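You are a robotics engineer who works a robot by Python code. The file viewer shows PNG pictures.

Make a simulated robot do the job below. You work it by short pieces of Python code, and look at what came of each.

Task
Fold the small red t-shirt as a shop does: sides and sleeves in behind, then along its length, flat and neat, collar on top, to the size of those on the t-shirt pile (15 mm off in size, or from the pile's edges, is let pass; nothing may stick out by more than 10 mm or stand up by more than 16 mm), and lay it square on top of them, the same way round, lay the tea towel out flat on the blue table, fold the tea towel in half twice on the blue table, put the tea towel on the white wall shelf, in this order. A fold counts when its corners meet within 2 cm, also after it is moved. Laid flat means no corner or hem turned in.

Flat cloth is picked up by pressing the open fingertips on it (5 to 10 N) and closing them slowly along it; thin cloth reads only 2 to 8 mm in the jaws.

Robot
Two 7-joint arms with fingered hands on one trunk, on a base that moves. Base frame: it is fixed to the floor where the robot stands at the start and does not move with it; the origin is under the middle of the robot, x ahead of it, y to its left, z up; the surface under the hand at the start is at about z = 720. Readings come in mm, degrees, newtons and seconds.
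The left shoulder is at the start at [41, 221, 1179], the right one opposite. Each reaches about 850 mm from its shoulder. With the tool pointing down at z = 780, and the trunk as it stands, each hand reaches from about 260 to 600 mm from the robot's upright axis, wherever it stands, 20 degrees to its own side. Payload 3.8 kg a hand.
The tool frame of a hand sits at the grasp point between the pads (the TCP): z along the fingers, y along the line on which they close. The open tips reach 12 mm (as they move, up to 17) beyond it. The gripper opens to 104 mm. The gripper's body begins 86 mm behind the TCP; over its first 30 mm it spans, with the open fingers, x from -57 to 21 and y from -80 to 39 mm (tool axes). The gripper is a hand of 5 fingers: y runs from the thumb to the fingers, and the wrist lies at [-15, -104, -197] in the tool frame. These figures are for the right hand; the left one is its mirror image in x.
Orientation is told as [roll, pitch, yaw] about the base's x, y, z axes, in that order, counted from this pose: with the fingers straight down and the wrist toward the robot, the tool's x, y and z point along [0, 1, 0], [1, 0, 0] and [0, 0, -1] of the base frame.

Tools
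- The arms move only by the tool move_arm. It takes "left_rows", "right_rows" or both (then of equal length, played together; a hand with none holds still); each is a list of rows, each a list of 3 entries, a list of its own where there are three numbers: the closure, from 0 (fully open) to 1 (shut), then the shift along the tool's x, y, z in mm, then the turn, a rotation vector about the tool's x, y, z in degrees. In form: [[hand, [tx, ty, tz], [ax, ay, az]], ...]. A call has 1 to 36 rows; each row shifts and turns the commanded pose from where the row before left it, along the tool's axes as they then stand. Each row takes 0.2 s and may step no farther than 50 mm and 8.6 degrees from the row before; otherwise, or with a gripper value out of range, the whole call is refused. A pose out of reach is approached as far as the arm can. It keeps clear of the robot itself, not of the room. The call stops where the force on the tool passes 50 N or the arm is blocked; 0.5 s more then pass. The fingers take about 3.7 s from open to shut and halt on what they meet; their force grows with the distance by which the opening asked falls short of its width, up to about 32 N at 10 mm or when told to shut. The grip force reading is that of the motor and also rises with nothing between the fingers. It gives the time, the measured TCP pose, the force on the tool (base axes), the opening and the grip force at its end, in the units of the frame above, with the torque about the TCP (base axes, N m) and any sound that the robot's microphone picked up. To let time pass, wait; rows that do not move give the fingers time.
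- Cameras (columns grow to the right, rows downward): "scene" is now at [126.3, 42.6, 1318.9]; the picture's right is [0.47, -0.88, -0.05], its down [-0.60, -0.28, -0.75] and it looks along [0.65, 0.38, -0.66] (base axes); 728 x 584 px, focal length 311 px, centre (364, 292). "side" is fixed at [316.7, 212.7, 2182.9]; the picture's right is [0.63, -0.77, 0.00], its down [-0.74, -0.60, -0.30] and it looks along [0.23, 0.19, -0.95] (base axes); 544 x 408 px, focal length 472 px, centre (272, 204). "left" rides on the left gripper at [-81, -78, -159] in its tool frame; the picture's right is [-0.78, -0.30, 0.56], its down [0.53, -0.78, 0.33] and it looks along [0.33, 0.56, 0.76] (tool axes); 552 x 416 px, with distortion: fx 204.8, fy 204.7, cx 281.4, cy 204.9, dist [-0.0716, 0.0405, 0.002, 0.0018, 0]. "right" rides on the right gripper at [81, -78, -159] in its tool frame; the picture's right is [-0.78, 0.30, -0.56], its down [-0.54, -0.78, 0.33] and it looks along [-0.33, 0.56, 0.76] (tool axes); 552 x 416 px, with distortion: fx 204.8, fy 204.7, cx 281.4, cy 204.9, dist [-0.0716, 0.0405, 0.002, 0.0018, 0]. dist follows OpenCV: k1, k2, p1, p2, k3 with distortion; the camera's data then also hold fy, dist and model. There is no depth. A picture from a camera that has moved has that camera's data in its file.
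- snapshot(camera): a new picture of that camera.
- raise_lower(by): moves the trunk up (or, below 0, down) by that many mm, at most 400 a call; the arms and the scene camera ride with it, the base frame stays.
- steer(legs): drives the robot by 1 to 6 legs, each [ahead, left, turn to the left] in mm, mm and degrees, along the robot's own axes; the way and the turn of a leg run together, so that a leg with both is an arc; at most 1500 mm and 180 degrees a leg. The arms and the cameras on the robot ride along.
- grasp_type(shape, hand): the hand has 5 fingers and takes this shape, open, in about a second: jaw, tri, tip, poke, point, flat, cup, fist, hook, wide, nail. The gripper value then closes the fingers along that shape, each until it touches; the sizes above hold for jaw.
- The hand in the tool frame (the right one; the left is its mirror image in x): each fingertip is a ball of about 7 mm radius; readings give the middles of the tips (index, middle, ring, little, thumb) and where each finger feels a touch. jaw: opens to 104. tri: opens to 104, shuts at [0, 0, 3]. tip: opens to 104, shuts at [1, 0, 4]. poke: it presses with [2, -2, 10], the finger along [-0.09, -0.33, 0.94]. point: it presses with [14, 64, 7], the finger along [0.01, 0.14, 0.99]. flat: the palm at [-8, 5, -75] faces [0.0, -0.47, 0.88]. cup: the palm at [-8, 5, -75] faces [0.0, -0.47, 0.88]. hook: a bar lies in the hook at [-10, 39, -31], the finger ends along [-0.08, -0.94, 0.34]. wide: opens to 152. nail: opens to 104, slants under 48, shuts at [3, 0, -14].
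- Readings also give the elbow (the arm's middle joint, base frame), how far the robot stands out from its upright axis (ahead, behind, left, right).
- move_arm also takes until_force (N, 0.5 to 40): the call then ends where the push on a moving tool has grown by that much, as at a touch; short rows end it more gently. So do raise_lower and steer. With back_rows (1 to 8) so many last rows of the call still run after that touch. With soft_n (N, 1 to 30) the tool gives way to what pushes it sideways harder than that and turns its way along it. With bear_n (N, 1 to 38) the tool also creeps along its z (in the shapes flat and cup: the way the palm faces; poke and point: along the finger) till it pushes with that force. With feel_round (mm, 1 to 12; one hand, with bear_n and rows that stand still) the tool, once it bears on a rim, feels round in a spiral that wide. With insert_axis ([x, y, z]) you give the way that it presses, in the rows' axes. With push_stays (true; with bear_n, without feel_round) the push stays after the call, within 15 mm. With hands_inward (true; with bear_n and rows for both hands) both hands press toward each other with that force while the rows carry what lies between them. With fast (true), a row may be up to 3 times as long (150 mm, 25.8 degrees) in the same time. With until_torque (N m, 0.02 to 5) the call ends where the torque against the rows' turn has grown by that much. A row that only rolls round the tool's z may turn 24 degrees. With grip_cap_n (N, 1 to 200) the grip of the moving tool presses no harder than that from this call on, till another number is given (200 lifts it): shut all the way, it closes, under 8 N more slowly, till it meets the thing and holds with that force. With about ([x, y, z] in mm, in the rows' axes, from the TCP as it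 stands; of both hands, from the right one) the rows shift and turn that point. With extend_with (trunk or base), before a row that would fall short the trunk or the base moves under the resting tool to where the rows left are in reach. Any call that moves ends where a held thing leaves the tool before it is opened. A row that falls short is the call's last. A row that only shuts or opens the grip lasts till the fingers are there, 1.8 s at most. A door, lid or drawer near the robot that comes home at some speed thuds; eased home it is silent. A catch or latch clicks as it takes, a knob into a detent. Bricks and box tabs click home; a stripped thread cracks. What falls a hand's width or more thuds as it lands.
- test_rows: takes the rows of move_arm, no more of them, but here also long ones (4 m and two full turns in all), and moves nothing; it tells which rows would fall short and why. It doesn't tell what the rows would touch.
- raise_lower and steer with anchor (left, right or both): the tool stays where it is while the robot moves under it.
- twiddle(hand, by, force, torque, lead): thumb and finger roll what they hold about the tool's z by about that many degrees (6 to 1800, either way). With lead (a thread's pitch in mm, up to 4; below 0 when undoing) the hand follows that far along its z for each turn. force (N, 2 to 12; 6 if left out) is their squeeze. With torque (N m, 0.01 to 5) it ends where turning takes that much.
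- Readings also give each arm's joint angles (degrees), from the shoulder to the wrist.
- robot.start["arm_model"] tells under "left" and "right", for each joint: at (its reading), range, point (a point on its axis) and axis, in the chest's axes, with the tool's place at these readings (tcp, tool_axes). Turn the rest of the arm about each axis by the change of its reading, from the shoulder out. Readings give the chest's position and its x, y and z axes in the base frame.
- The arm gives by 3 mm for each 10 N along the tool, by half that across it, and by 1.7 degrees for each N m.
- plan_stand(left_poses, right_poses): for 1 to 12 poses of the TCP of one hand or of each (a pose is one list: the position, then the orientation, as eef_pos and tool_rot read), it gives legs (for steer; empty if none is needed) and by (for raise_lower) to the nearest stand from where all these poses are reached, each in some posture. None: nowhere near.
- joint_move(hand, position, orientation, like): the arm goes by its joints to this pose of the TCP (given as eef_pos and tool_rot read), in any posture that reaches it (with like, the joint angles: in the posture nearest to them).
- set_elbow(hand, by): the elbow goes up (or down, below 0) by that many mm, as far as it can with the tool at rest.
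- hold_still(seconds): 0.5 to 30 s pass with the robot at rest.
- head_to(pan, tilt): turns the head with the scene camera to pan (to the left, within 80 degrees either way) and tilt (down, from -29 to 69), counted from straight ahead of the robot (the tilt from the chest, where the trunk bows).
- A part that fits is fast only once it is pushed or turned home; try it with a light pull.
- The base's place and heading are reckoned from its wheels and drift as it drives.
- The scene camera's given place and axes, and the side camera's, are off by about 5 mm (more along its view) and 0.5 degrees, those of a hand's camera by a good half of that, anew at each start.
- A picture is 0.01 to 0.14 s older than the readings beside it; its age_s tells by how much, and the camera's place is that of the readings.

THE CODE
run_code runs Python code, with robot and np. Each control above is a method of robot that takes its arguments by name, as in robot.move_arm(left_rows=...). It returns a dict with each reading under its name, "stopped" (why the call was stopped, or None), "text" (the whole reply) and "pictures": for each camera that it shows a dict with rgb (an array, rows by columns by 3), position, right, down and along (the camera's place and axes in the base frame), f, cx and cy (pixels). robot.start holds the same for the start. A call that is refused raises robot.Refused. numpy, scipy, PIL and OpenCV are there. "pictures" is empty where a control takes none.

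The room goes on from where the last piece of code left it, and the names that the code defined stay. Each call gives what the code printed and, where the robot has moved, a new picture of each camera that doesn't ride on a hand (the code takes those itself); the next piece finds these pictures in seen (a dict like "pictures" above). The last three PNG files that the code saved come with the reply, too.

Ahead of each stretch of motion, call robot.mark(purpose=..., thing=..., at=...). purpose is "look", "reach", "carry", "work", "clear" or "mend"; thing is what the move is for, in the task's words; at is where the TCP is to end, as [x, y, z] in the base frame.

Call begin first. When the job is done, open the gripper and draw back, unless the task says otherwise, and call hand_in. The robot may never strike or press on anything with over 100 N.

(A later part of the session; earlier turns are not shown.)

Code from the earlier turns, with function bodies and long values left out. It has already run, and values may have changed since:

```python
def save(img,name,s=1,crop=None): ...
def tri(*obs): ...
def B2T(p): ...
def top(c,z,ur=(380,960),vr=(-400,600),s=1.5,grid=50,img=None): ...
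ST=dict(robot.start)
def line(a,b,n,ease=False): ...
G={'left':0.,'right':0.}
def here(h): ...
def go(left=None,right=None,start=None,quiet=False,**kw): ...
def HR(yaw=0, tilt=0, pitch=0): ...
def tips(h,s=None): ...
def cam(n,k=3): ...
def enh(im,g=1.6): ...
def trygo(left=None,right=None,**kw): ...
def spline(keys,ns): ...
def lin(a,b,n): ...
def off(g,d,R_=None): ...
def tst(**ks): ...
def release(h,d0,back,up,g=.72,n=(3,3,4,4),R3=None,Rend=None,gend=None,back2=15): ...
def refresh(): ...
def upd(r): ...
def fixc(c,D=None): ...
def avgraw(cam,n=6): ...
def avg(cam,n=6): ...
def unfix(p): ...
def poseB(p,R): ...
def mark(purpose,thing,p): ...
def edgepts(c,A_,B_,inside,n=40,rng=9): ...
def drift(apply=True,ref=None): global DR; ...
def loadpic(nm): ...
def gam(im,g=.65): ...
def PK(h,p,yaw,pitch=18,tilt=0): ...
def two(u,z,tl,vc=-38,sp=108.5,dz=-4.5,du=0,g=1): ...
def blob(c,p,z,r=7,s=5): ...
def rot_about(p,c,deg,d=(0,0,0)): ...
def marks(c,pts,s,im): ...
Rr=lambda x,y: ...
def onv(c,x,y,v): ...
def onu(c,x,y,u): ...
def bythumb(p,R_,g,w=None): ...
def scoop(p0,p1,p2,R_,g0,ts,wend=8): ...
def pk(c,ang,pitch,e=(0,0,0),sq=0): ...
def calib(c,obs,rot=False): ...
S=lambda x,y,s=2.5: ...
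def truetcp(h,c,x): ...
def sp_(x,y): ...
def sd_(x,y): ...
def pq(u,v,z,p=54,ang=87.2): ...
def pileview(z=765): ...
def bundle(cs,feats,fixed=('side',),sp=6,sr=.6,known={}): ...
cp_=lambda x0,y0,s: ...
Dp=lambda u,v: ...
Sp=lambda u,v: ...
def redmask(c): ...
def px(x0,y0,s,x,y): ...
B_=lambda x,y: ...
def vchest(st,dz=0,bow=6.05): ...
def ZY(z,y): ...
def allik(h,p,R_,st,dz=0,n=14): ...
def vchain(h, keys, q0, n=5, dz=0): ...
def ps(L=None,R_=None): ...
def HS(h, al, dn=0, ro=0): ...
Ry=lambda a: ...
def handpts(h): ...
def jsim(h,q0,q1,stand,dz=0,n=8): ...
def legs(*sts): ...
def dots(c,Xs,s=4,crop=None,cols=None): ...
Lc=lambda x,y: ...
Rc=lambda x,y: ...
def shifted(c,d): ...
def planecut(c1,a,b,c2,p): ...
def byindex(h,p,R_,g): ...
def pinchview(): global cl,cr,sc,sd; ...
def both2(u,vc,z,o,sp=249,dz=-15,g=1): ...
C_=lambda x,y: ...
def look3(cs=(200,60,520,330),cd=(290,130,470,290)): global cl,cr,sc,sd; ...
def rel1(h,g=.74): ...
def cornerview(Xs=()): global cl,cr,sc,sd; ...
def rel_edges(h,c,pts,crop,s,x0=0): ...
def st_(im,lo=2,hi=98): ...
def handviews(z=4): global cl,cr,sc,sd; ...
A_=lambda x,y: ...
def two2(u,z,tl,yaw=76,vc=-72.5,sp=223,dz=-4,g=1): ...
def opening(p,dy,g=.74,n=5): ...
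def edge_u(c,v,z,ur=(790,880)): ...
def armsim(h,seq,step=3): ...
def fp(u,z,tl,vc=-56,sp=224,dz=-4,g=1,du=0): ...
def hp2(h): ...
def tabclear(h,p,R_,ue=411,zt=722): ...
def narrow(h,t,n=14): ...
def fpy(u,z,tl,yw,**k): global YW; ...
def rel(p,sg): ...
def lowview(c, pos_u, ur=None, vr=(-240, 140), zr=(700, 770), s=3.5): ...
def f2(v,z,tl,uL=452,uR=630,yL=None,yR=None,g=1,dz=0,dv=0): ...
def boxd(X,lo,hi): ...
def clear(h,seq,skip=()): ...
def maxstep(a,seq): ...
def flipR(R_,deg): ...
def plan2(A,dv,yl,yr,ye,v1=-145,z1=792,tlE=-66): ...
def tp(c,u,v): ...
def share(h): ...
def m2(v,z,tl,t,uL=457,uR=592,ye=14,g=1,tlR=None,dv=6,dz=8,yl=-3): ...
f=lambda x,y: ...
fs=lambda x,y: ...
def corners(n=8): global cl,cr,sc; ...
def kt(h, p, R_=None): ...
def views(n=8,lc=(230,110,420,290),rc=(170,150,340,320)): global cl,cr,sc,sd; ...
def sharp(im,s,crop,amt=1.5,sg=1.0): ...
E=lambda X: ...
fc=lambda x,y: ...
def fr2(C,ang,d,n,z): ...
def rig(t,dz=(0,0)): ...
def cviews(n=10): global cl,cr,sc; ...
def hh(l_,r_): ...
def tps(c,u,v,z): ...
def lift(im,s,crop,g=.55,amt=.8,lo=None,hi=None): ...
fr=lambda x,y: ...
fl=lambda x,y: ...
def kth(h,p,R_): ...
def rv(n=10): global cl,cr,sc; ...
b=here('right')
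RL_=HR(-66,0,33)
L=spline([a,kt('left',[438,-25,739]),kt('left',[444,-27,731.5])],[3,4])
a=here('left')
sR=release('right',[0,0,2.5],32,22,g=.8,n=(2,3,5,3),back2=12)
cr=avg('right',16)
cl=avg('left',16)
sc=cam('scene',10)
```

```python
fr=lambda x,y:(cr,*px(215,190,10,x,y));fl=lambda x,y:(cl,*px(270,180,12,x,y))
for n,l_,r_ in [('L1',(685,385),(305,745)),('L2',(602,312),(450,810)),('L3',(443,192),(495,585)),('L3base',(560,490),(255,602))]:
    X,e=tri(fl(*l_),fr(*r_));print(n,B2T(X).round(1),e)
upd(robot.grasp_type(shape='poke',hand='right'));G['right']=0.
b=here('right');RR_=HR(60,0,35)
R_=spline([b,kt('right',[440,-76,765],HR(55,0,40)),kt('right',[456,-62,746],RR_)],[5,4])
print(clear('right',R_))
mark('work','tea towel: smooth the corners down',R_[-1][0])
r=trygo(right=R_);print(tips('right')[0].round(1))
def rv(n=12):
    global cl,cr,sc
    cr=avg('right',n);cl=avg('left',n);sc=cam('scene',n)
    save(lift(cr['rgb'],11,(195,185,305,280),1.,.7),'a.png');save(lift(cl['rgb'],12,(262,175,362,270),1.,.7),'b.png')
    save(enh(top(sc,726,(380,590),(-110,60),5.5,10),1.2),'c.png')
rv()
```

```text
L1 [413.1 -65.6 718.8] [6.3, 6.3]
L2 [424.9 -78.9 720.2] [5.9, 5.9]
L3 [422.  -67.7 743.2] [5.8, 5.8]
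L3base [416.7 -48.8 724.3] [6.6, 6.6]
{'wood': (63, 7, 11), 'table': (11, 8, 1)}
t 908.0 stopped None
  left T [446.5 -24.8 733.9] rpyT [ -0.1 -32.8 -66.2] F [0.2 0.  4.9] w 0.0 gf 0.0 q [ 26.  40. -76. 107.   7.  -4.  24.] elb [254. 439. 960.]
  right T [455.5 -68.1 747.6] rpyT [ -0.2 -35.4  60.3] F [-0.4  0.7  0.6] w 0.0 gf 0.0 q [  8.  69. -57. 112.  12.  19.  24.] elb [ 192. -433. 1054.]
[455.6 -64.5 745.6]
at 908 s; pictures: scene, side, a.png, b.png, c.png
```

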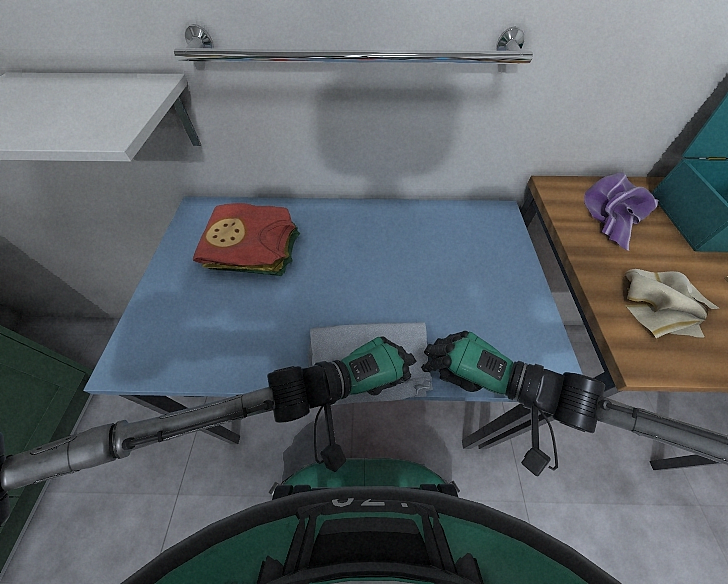

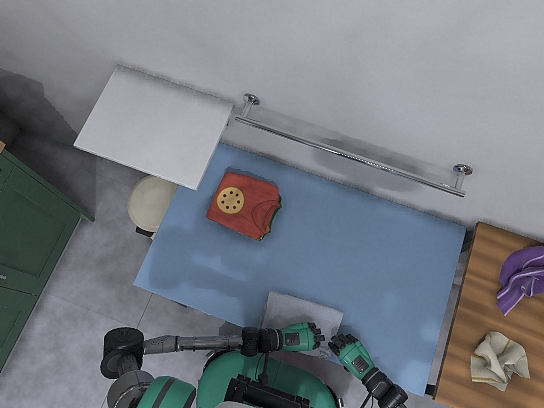

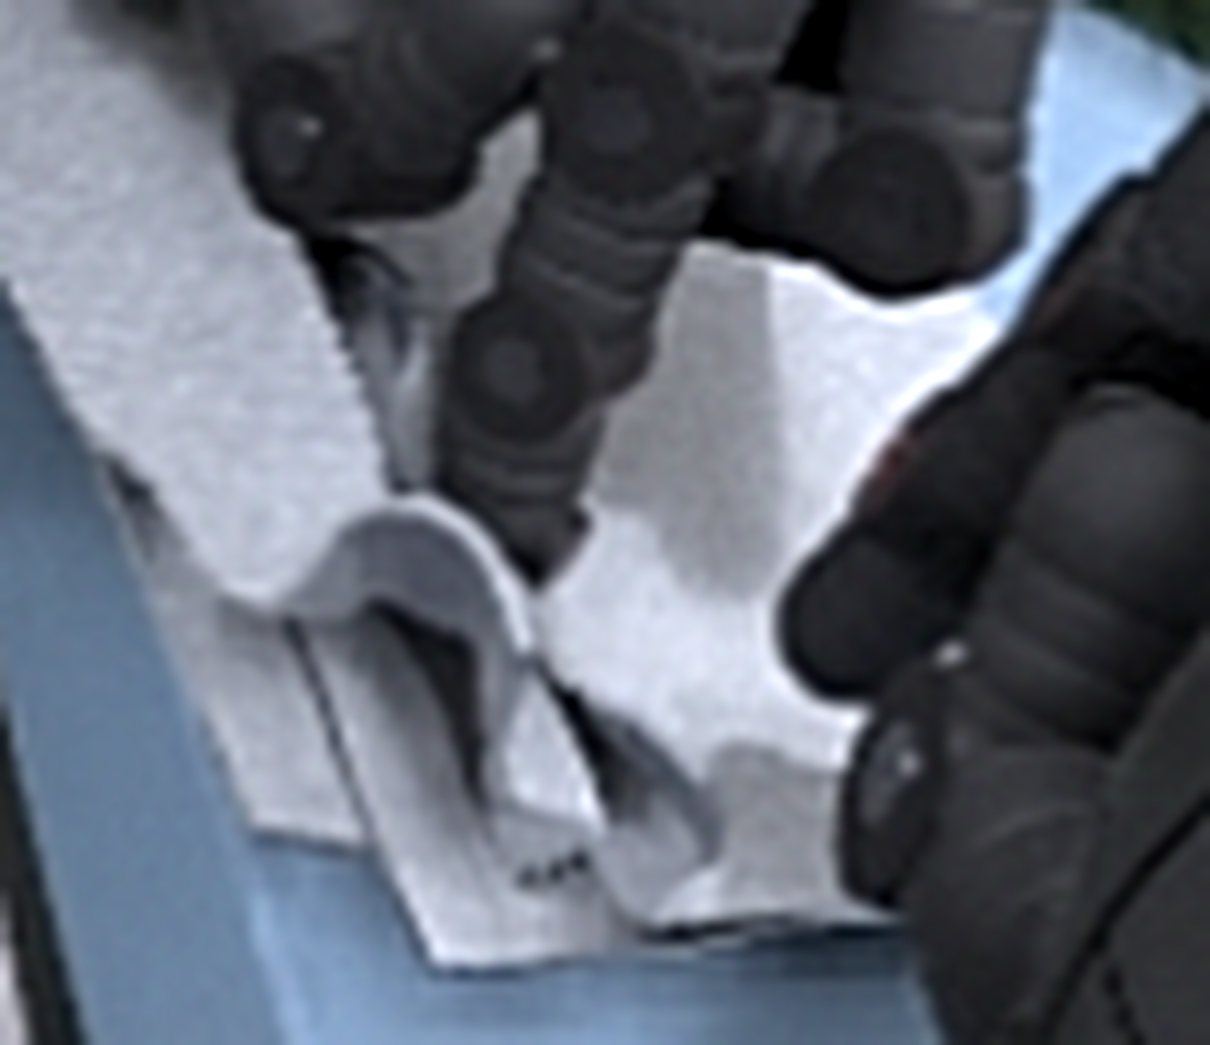

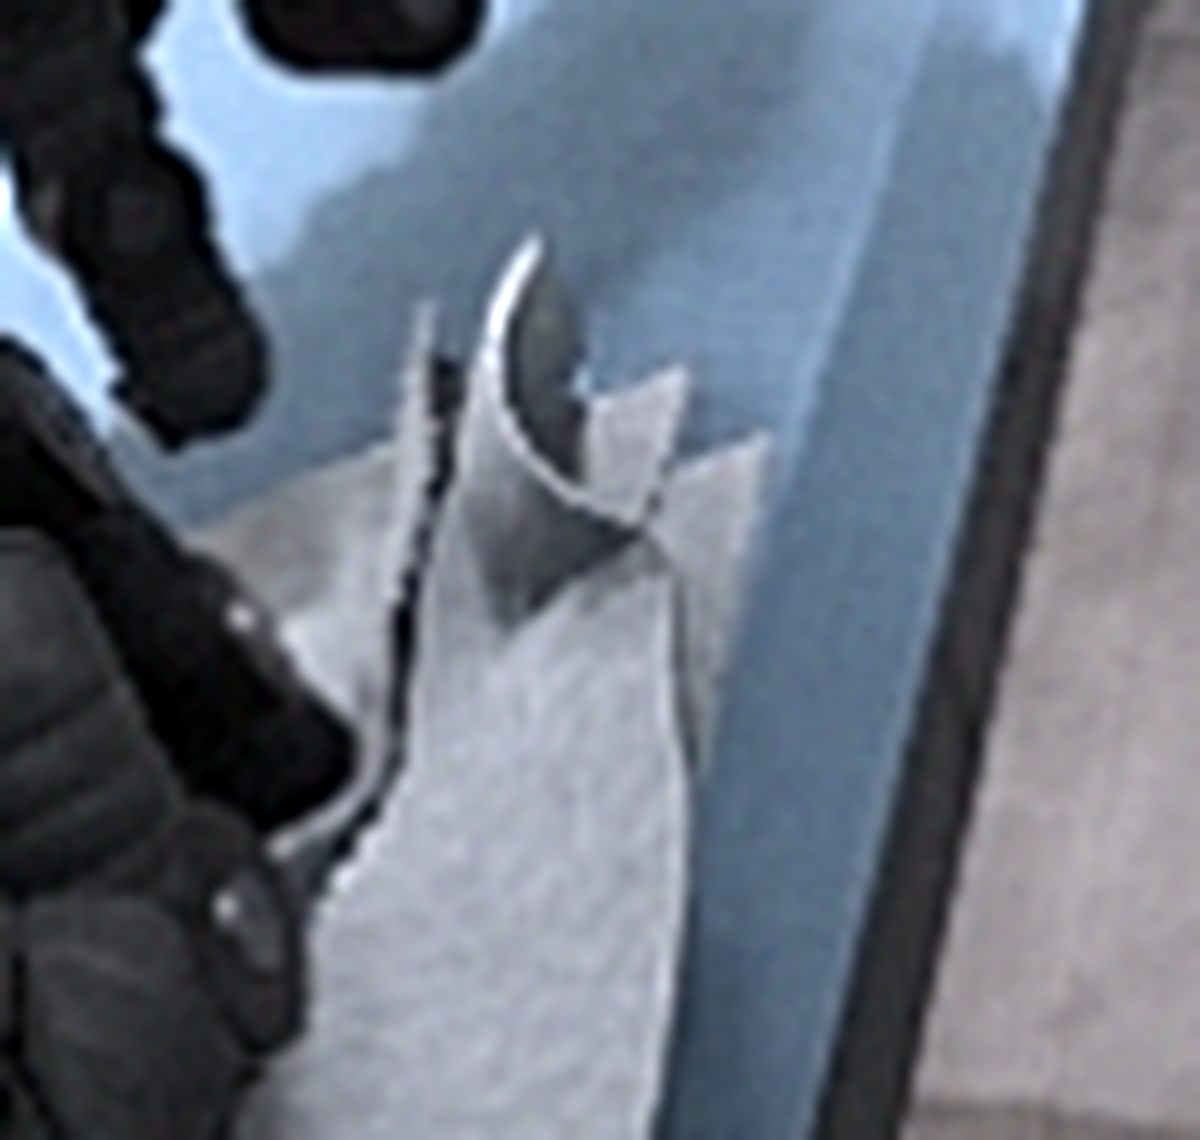

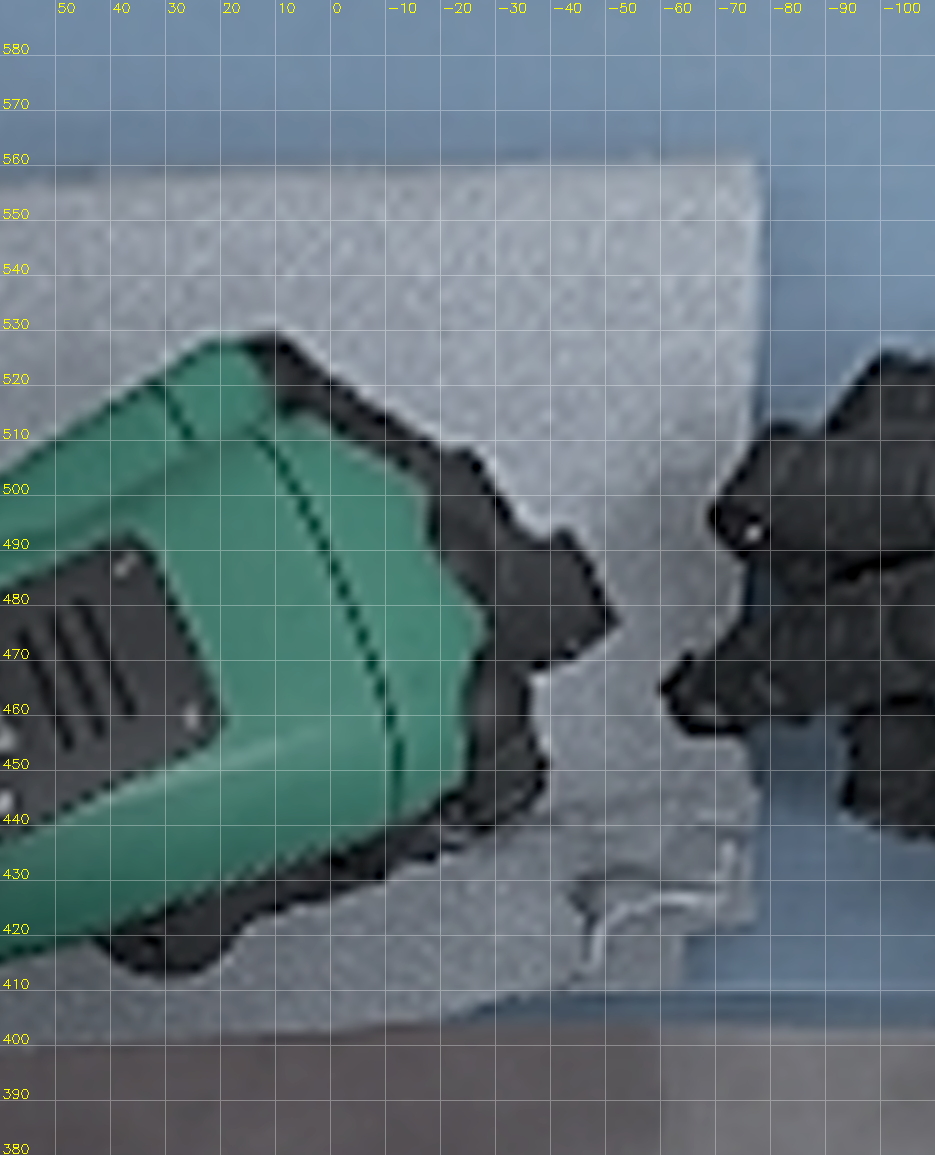

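```python
b=here('right')
R_=spline([b,kt('right',[443,-86,746]),kt('right',[428,-80,733]),kt('right',[427,-75.5,722.3])],[3,3,3])
mark('work','tea towel: square the lower corners',R_[-1][0])
r=trygo(right=R_);print(tips('right')[0].round(1))
rv(8)
```

```text
t 910.3 stopped None
  left T [446.6 -24.8 733.5] rpyT [ -0.1 -32.7 -66.2] F [ 0.3 -0.2  4.6] w 0.0 gf 0.0 q [ 26.  40. -76. 107.   7.  -4.  24.] elb [254. 439. 960.]
  right T [427.  -79.2 725.1] rpyT [ -0.3 -35.4  60.3] F [-0.4  0.4  2.5] w 0.0 gf 0.0 q [  1.  68. -55. 110.  15.  23.  18.] elb [ 177. -433. 1052.]
[427.1 -75.6 723.1]
at 910 s; pictures: scene, side, a.png, b.png, c.png
```

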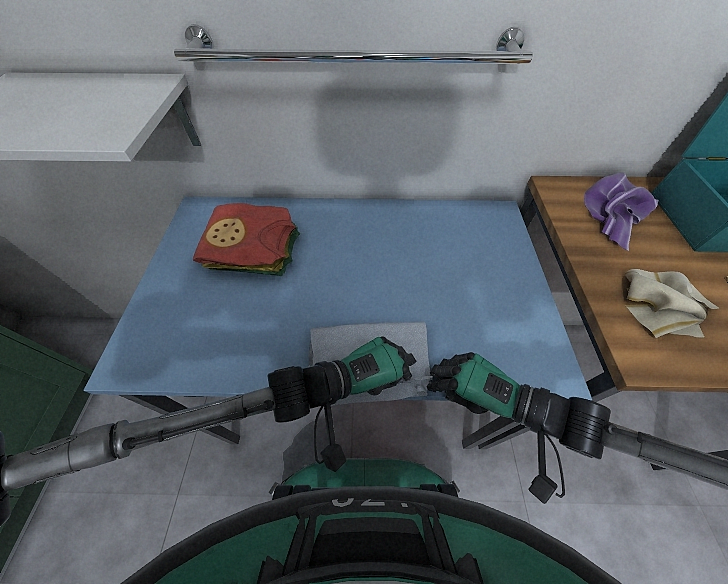

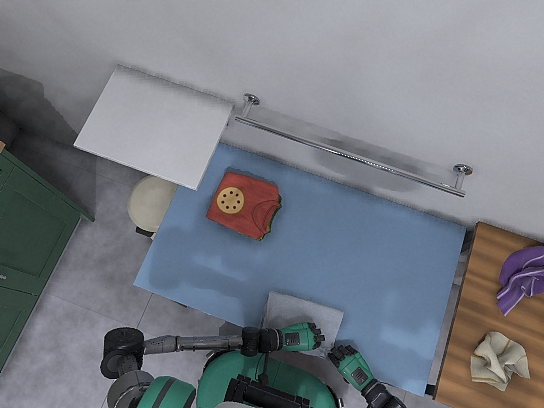

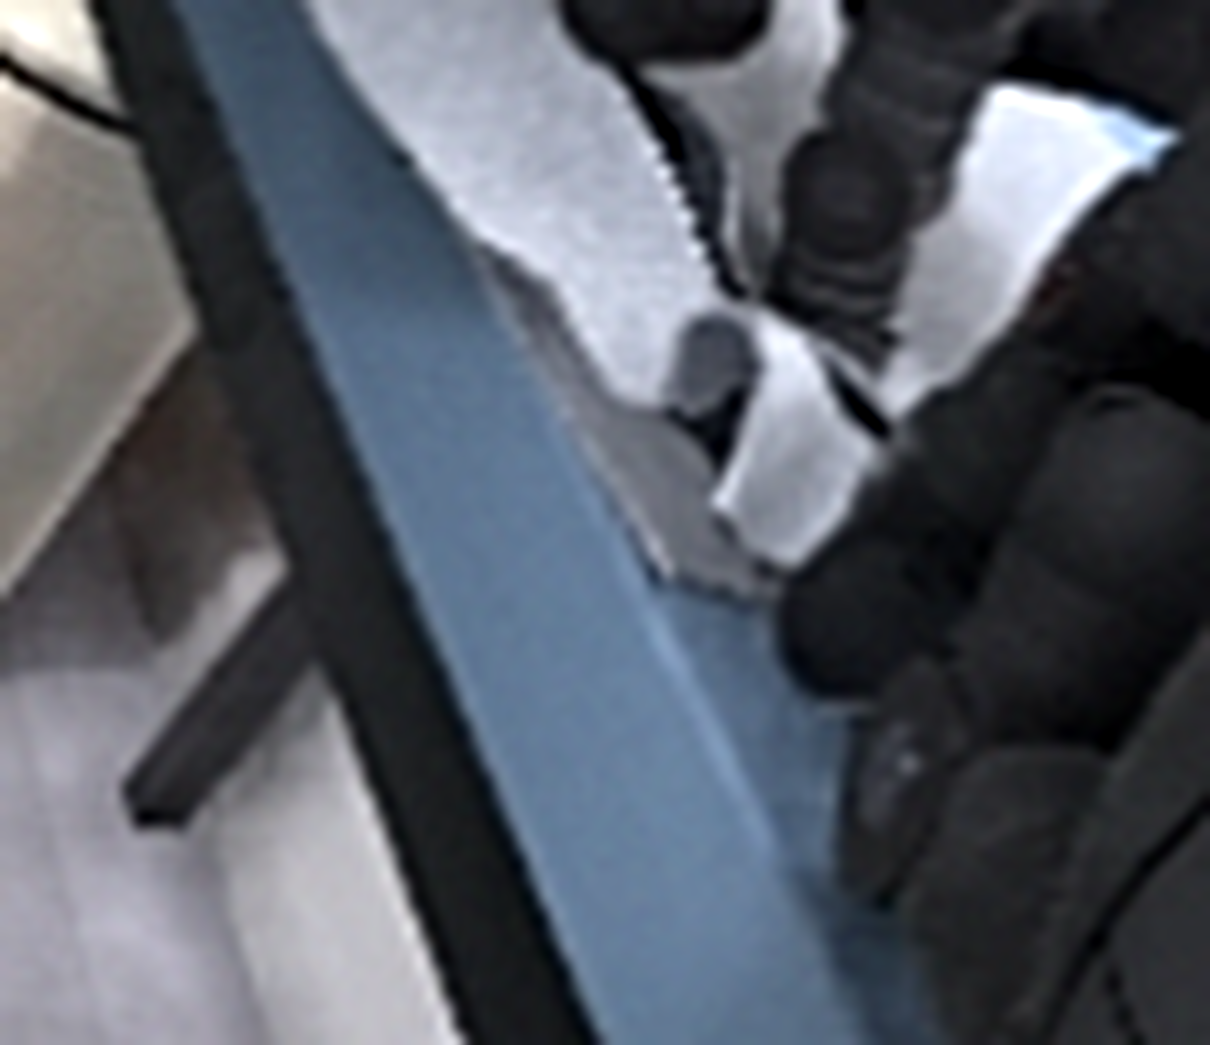

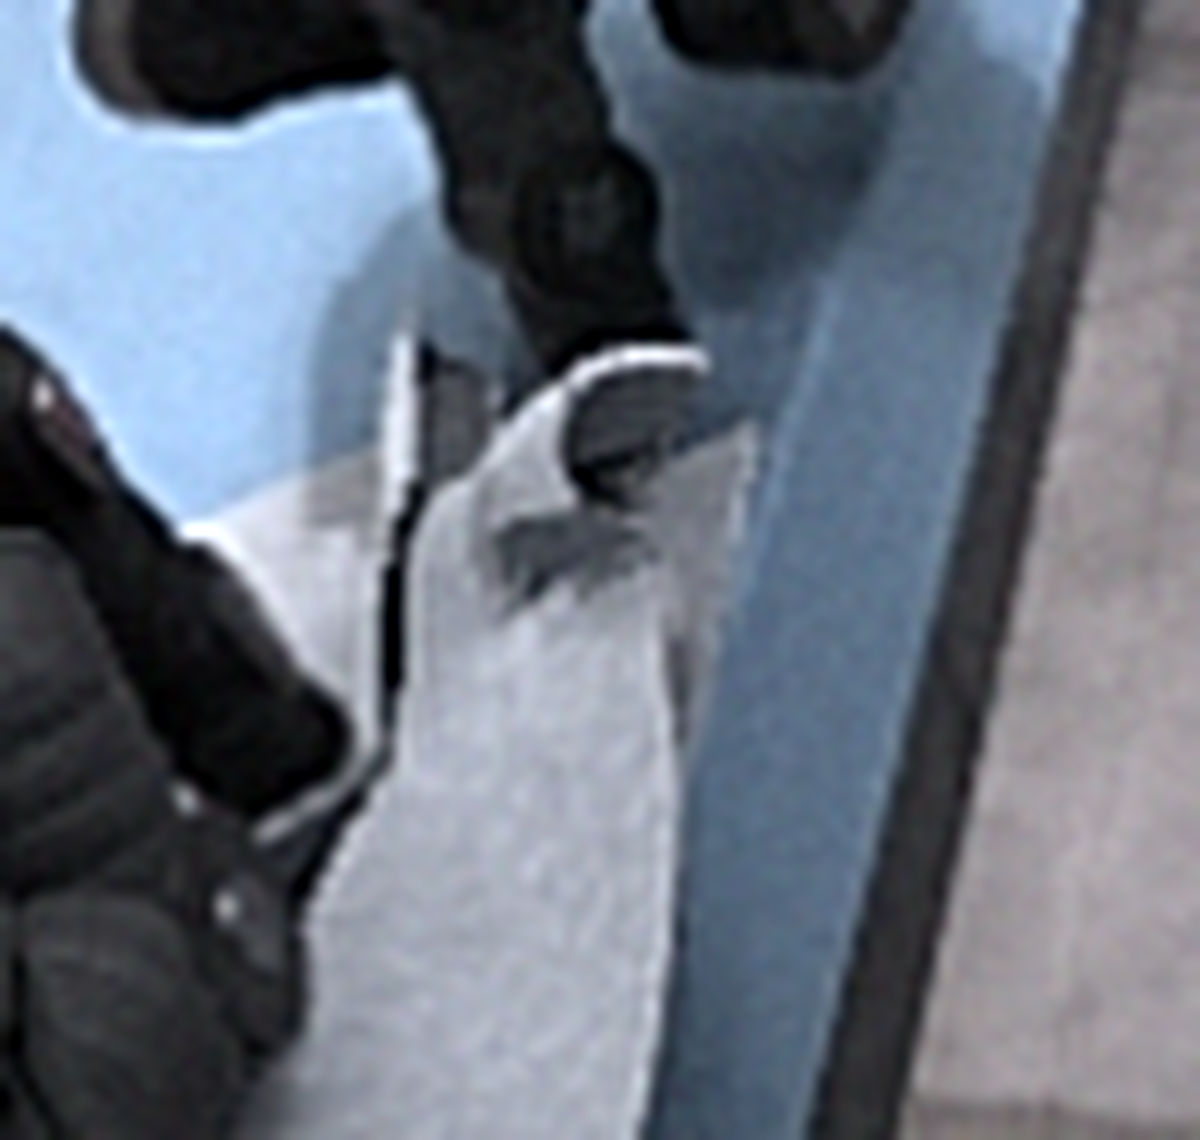

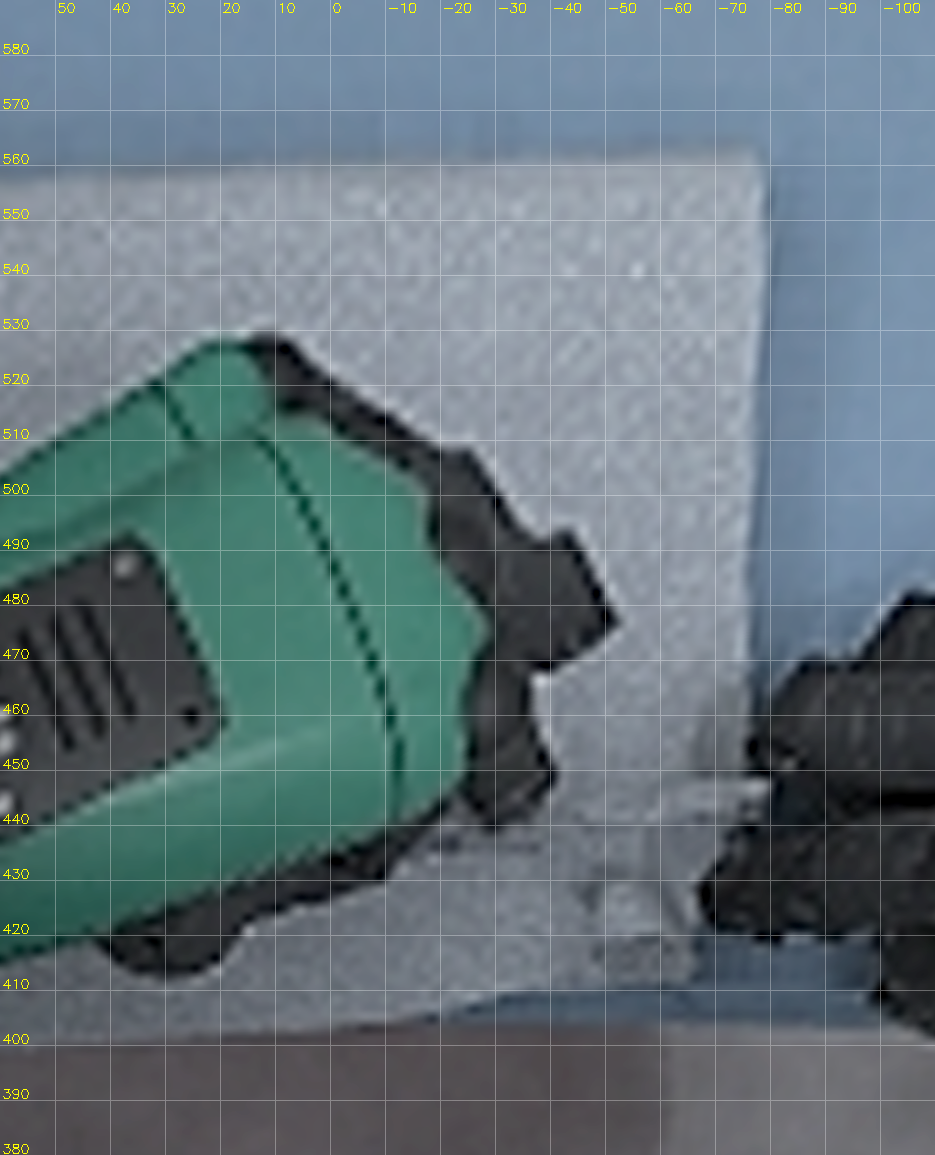

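```python
b=here('right')
go(right=line(off(b,[0,0,-1]),off(b,[-8,2,-1]),5),bear_n=2.5,quiet=True);print(tips('right')[0].round(1),B2T(ST['right_force']).round(1))
b=here('right')
R_=spline([b,off(b,[0,-5,12]),kt('right',[440,-84,748]),kt('right',[458,-66,744])],[2,3,3])
r=trygo(right=R_);print(tips('right')[0].round(1))
rv(12)
```

```text
[419.5 -74.  722.5] [0.8 1.1 3.9]
t 913.9 stopped None
  left T [447.2 -25.1 733.2] rpyT [ -0.1 -32.8 -66.2] F [-0.1 -0.6  5. ] w 0.0 gf 0.0 q [ 26.  40. -76. 106.   7.  -4.  24.] elb [254. 439. 960.]
  right T [457.6 -69.4 744.8] rpyT [ -0.1 -35.   60.1] F [-0.7  0.4  0.7] w 0.0 gf 0.0 q [  8.  68. -57. 111.  12.  19.  25.] elb [ 193. -433. 1053.]
[456.2 -67.2 742.1]
at 914 s; pictures: scene, side, a.png, b.png, c.png
```

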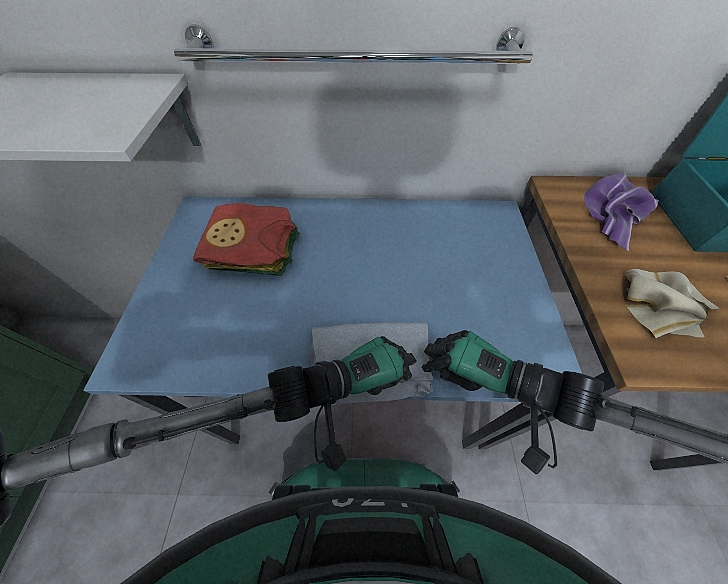

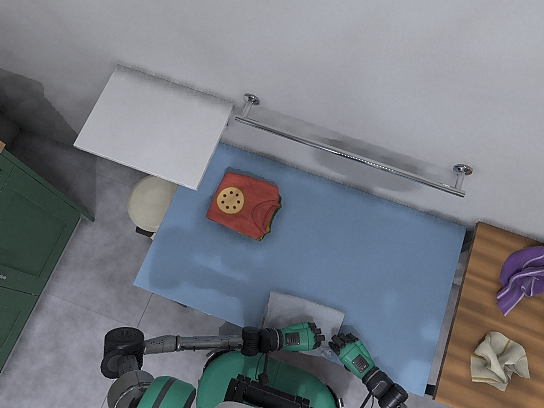

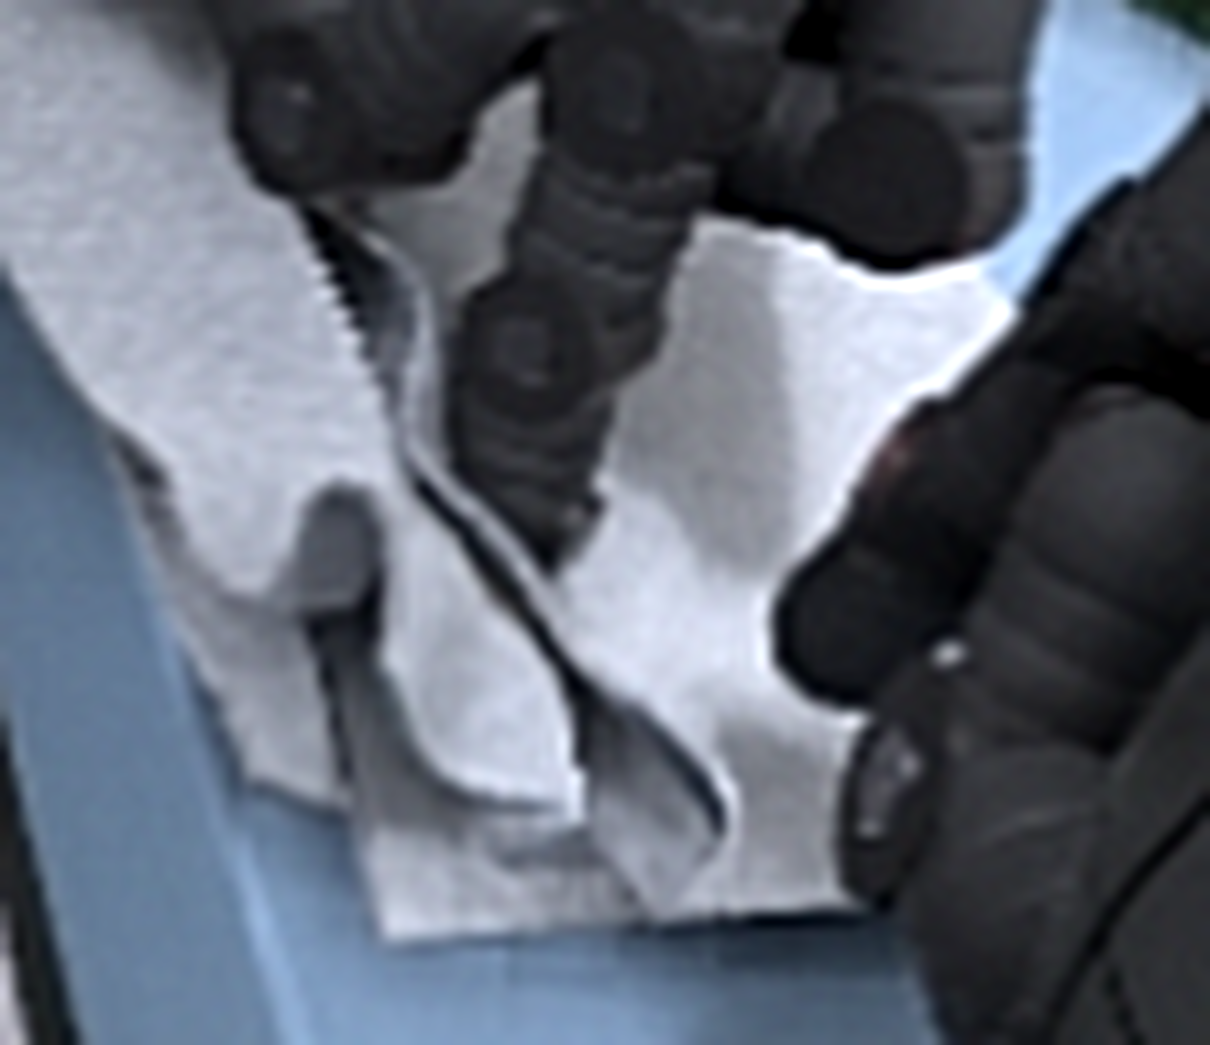

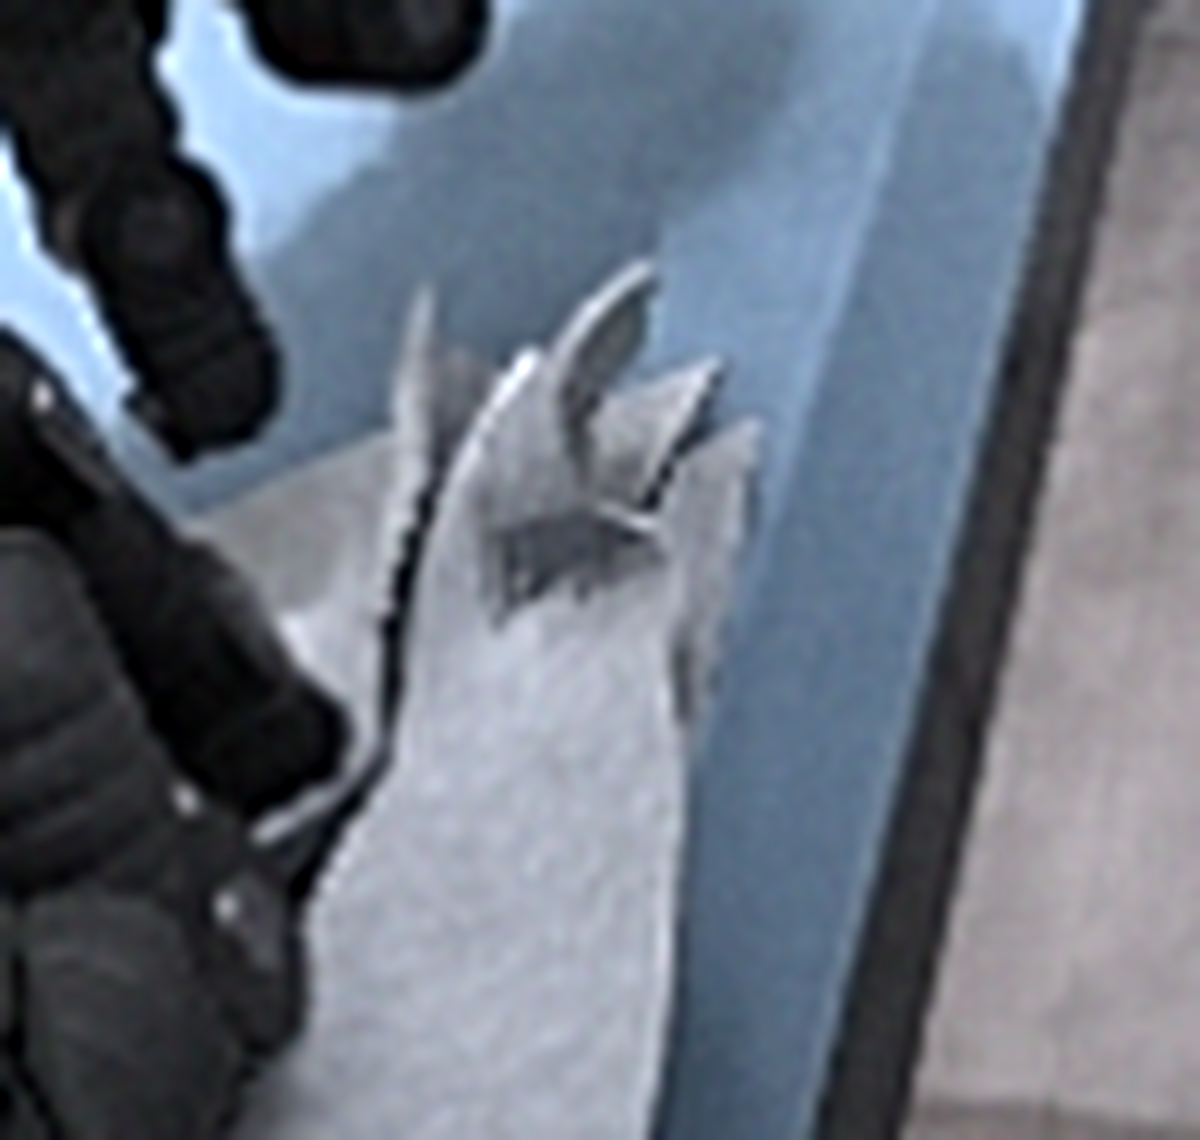

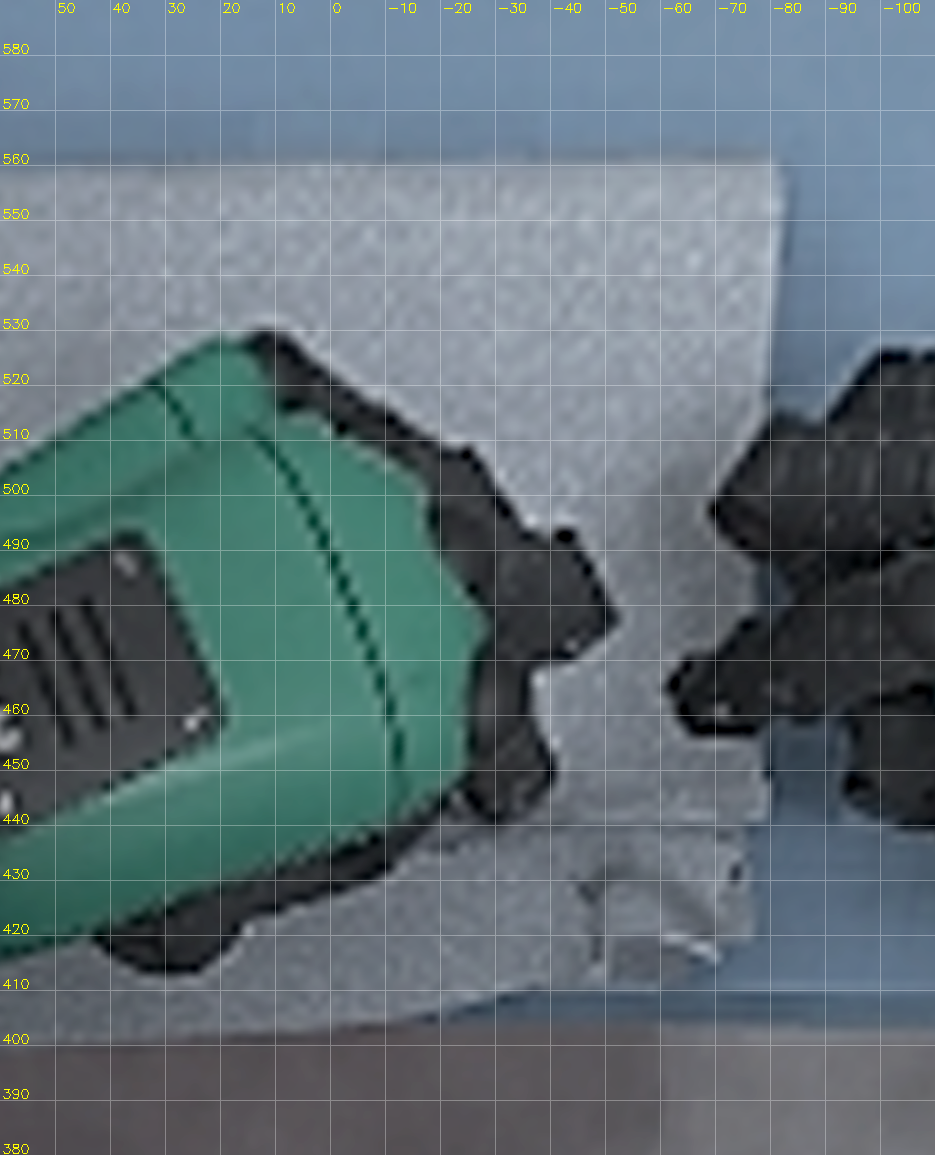

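```python
b=here('right')
R_=spline([b,kt('right',[440,-62,752]),kt('right',[425,-60,742]),kt('right',[420,-63,731]),kt('right',[419,-64,723])],[2,3,3,3])
mark('work','tea towel: smooth the corners down',R_[-1][0])
r=trygo(right=R_);print(tips('right')[0].round(1))
b=here('right');go(right=[b]*2,bear_n=4,quiet=True);print(B2T(ST['right_force']).round(1))
b=here('right');RR_=HR(72,0,37)
R_=spline([b,off(b,[0,-3,18]),kt('right',[448,-70,754],HR(66,0,36)),kt('right',[470,-66,740],RR_)],[2,4,3])
r=trygo(right=R_)
rv(12)
for yw,p in ((-45,45),(-52,42),(-58,40)): print(yw,tst(left=line(here('left'),kt('left',[422,-38,731],HR(yw,0,p)),5))[:200])
```

```text
t 916.5 stopped None
  left T [447.2 -25.1 733.2] rpyT [ -0.1 -32.8 -66.2] F [ 0.1 -0.8  4.9] w 0.0 gf 0.0 q [ 26.  40. -76. 106.   7.  -4.  24.] elb [254. 439. 960.]
  right T [420.1 -65.7 726.4] rpyT [ -0.2 -35.   60.2] F [-0.4 -0.2  3.2] w 0.0 gf 0.1 q [ -1.  67. -53. 112.  14.  20.  17.] elb [ 172. -432. 1046.]
[419.4 -61.9 724.4]
[-0.6  0.3  3.5]
t 919.4 stopped None
  left T [447.5 -25.3 733.2] rpyT [ -0.1 -32.8 -66.2] F [ 0.7 -1.3  5. ] w 0.0 gf 0.0 q [ 26.  40. -76. 106.   7.  -4.  24.] elb [254. 439. 960.]
  right T [472.1 -69.8 740.2] rpyT [  0.2 -36.8  72.1] F [-0.5  0.7  0.2] w 0.0 gf 0.0 q [ 26.  66. -70. 101.  -7.  32.  45.] elb [ 230. -425. 1049.]
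-45 every row is in reach
-52 every row is in reach
-58 every row is in reach
at 919 s; pictures: scene, side, a.png, b.png, c.png
```

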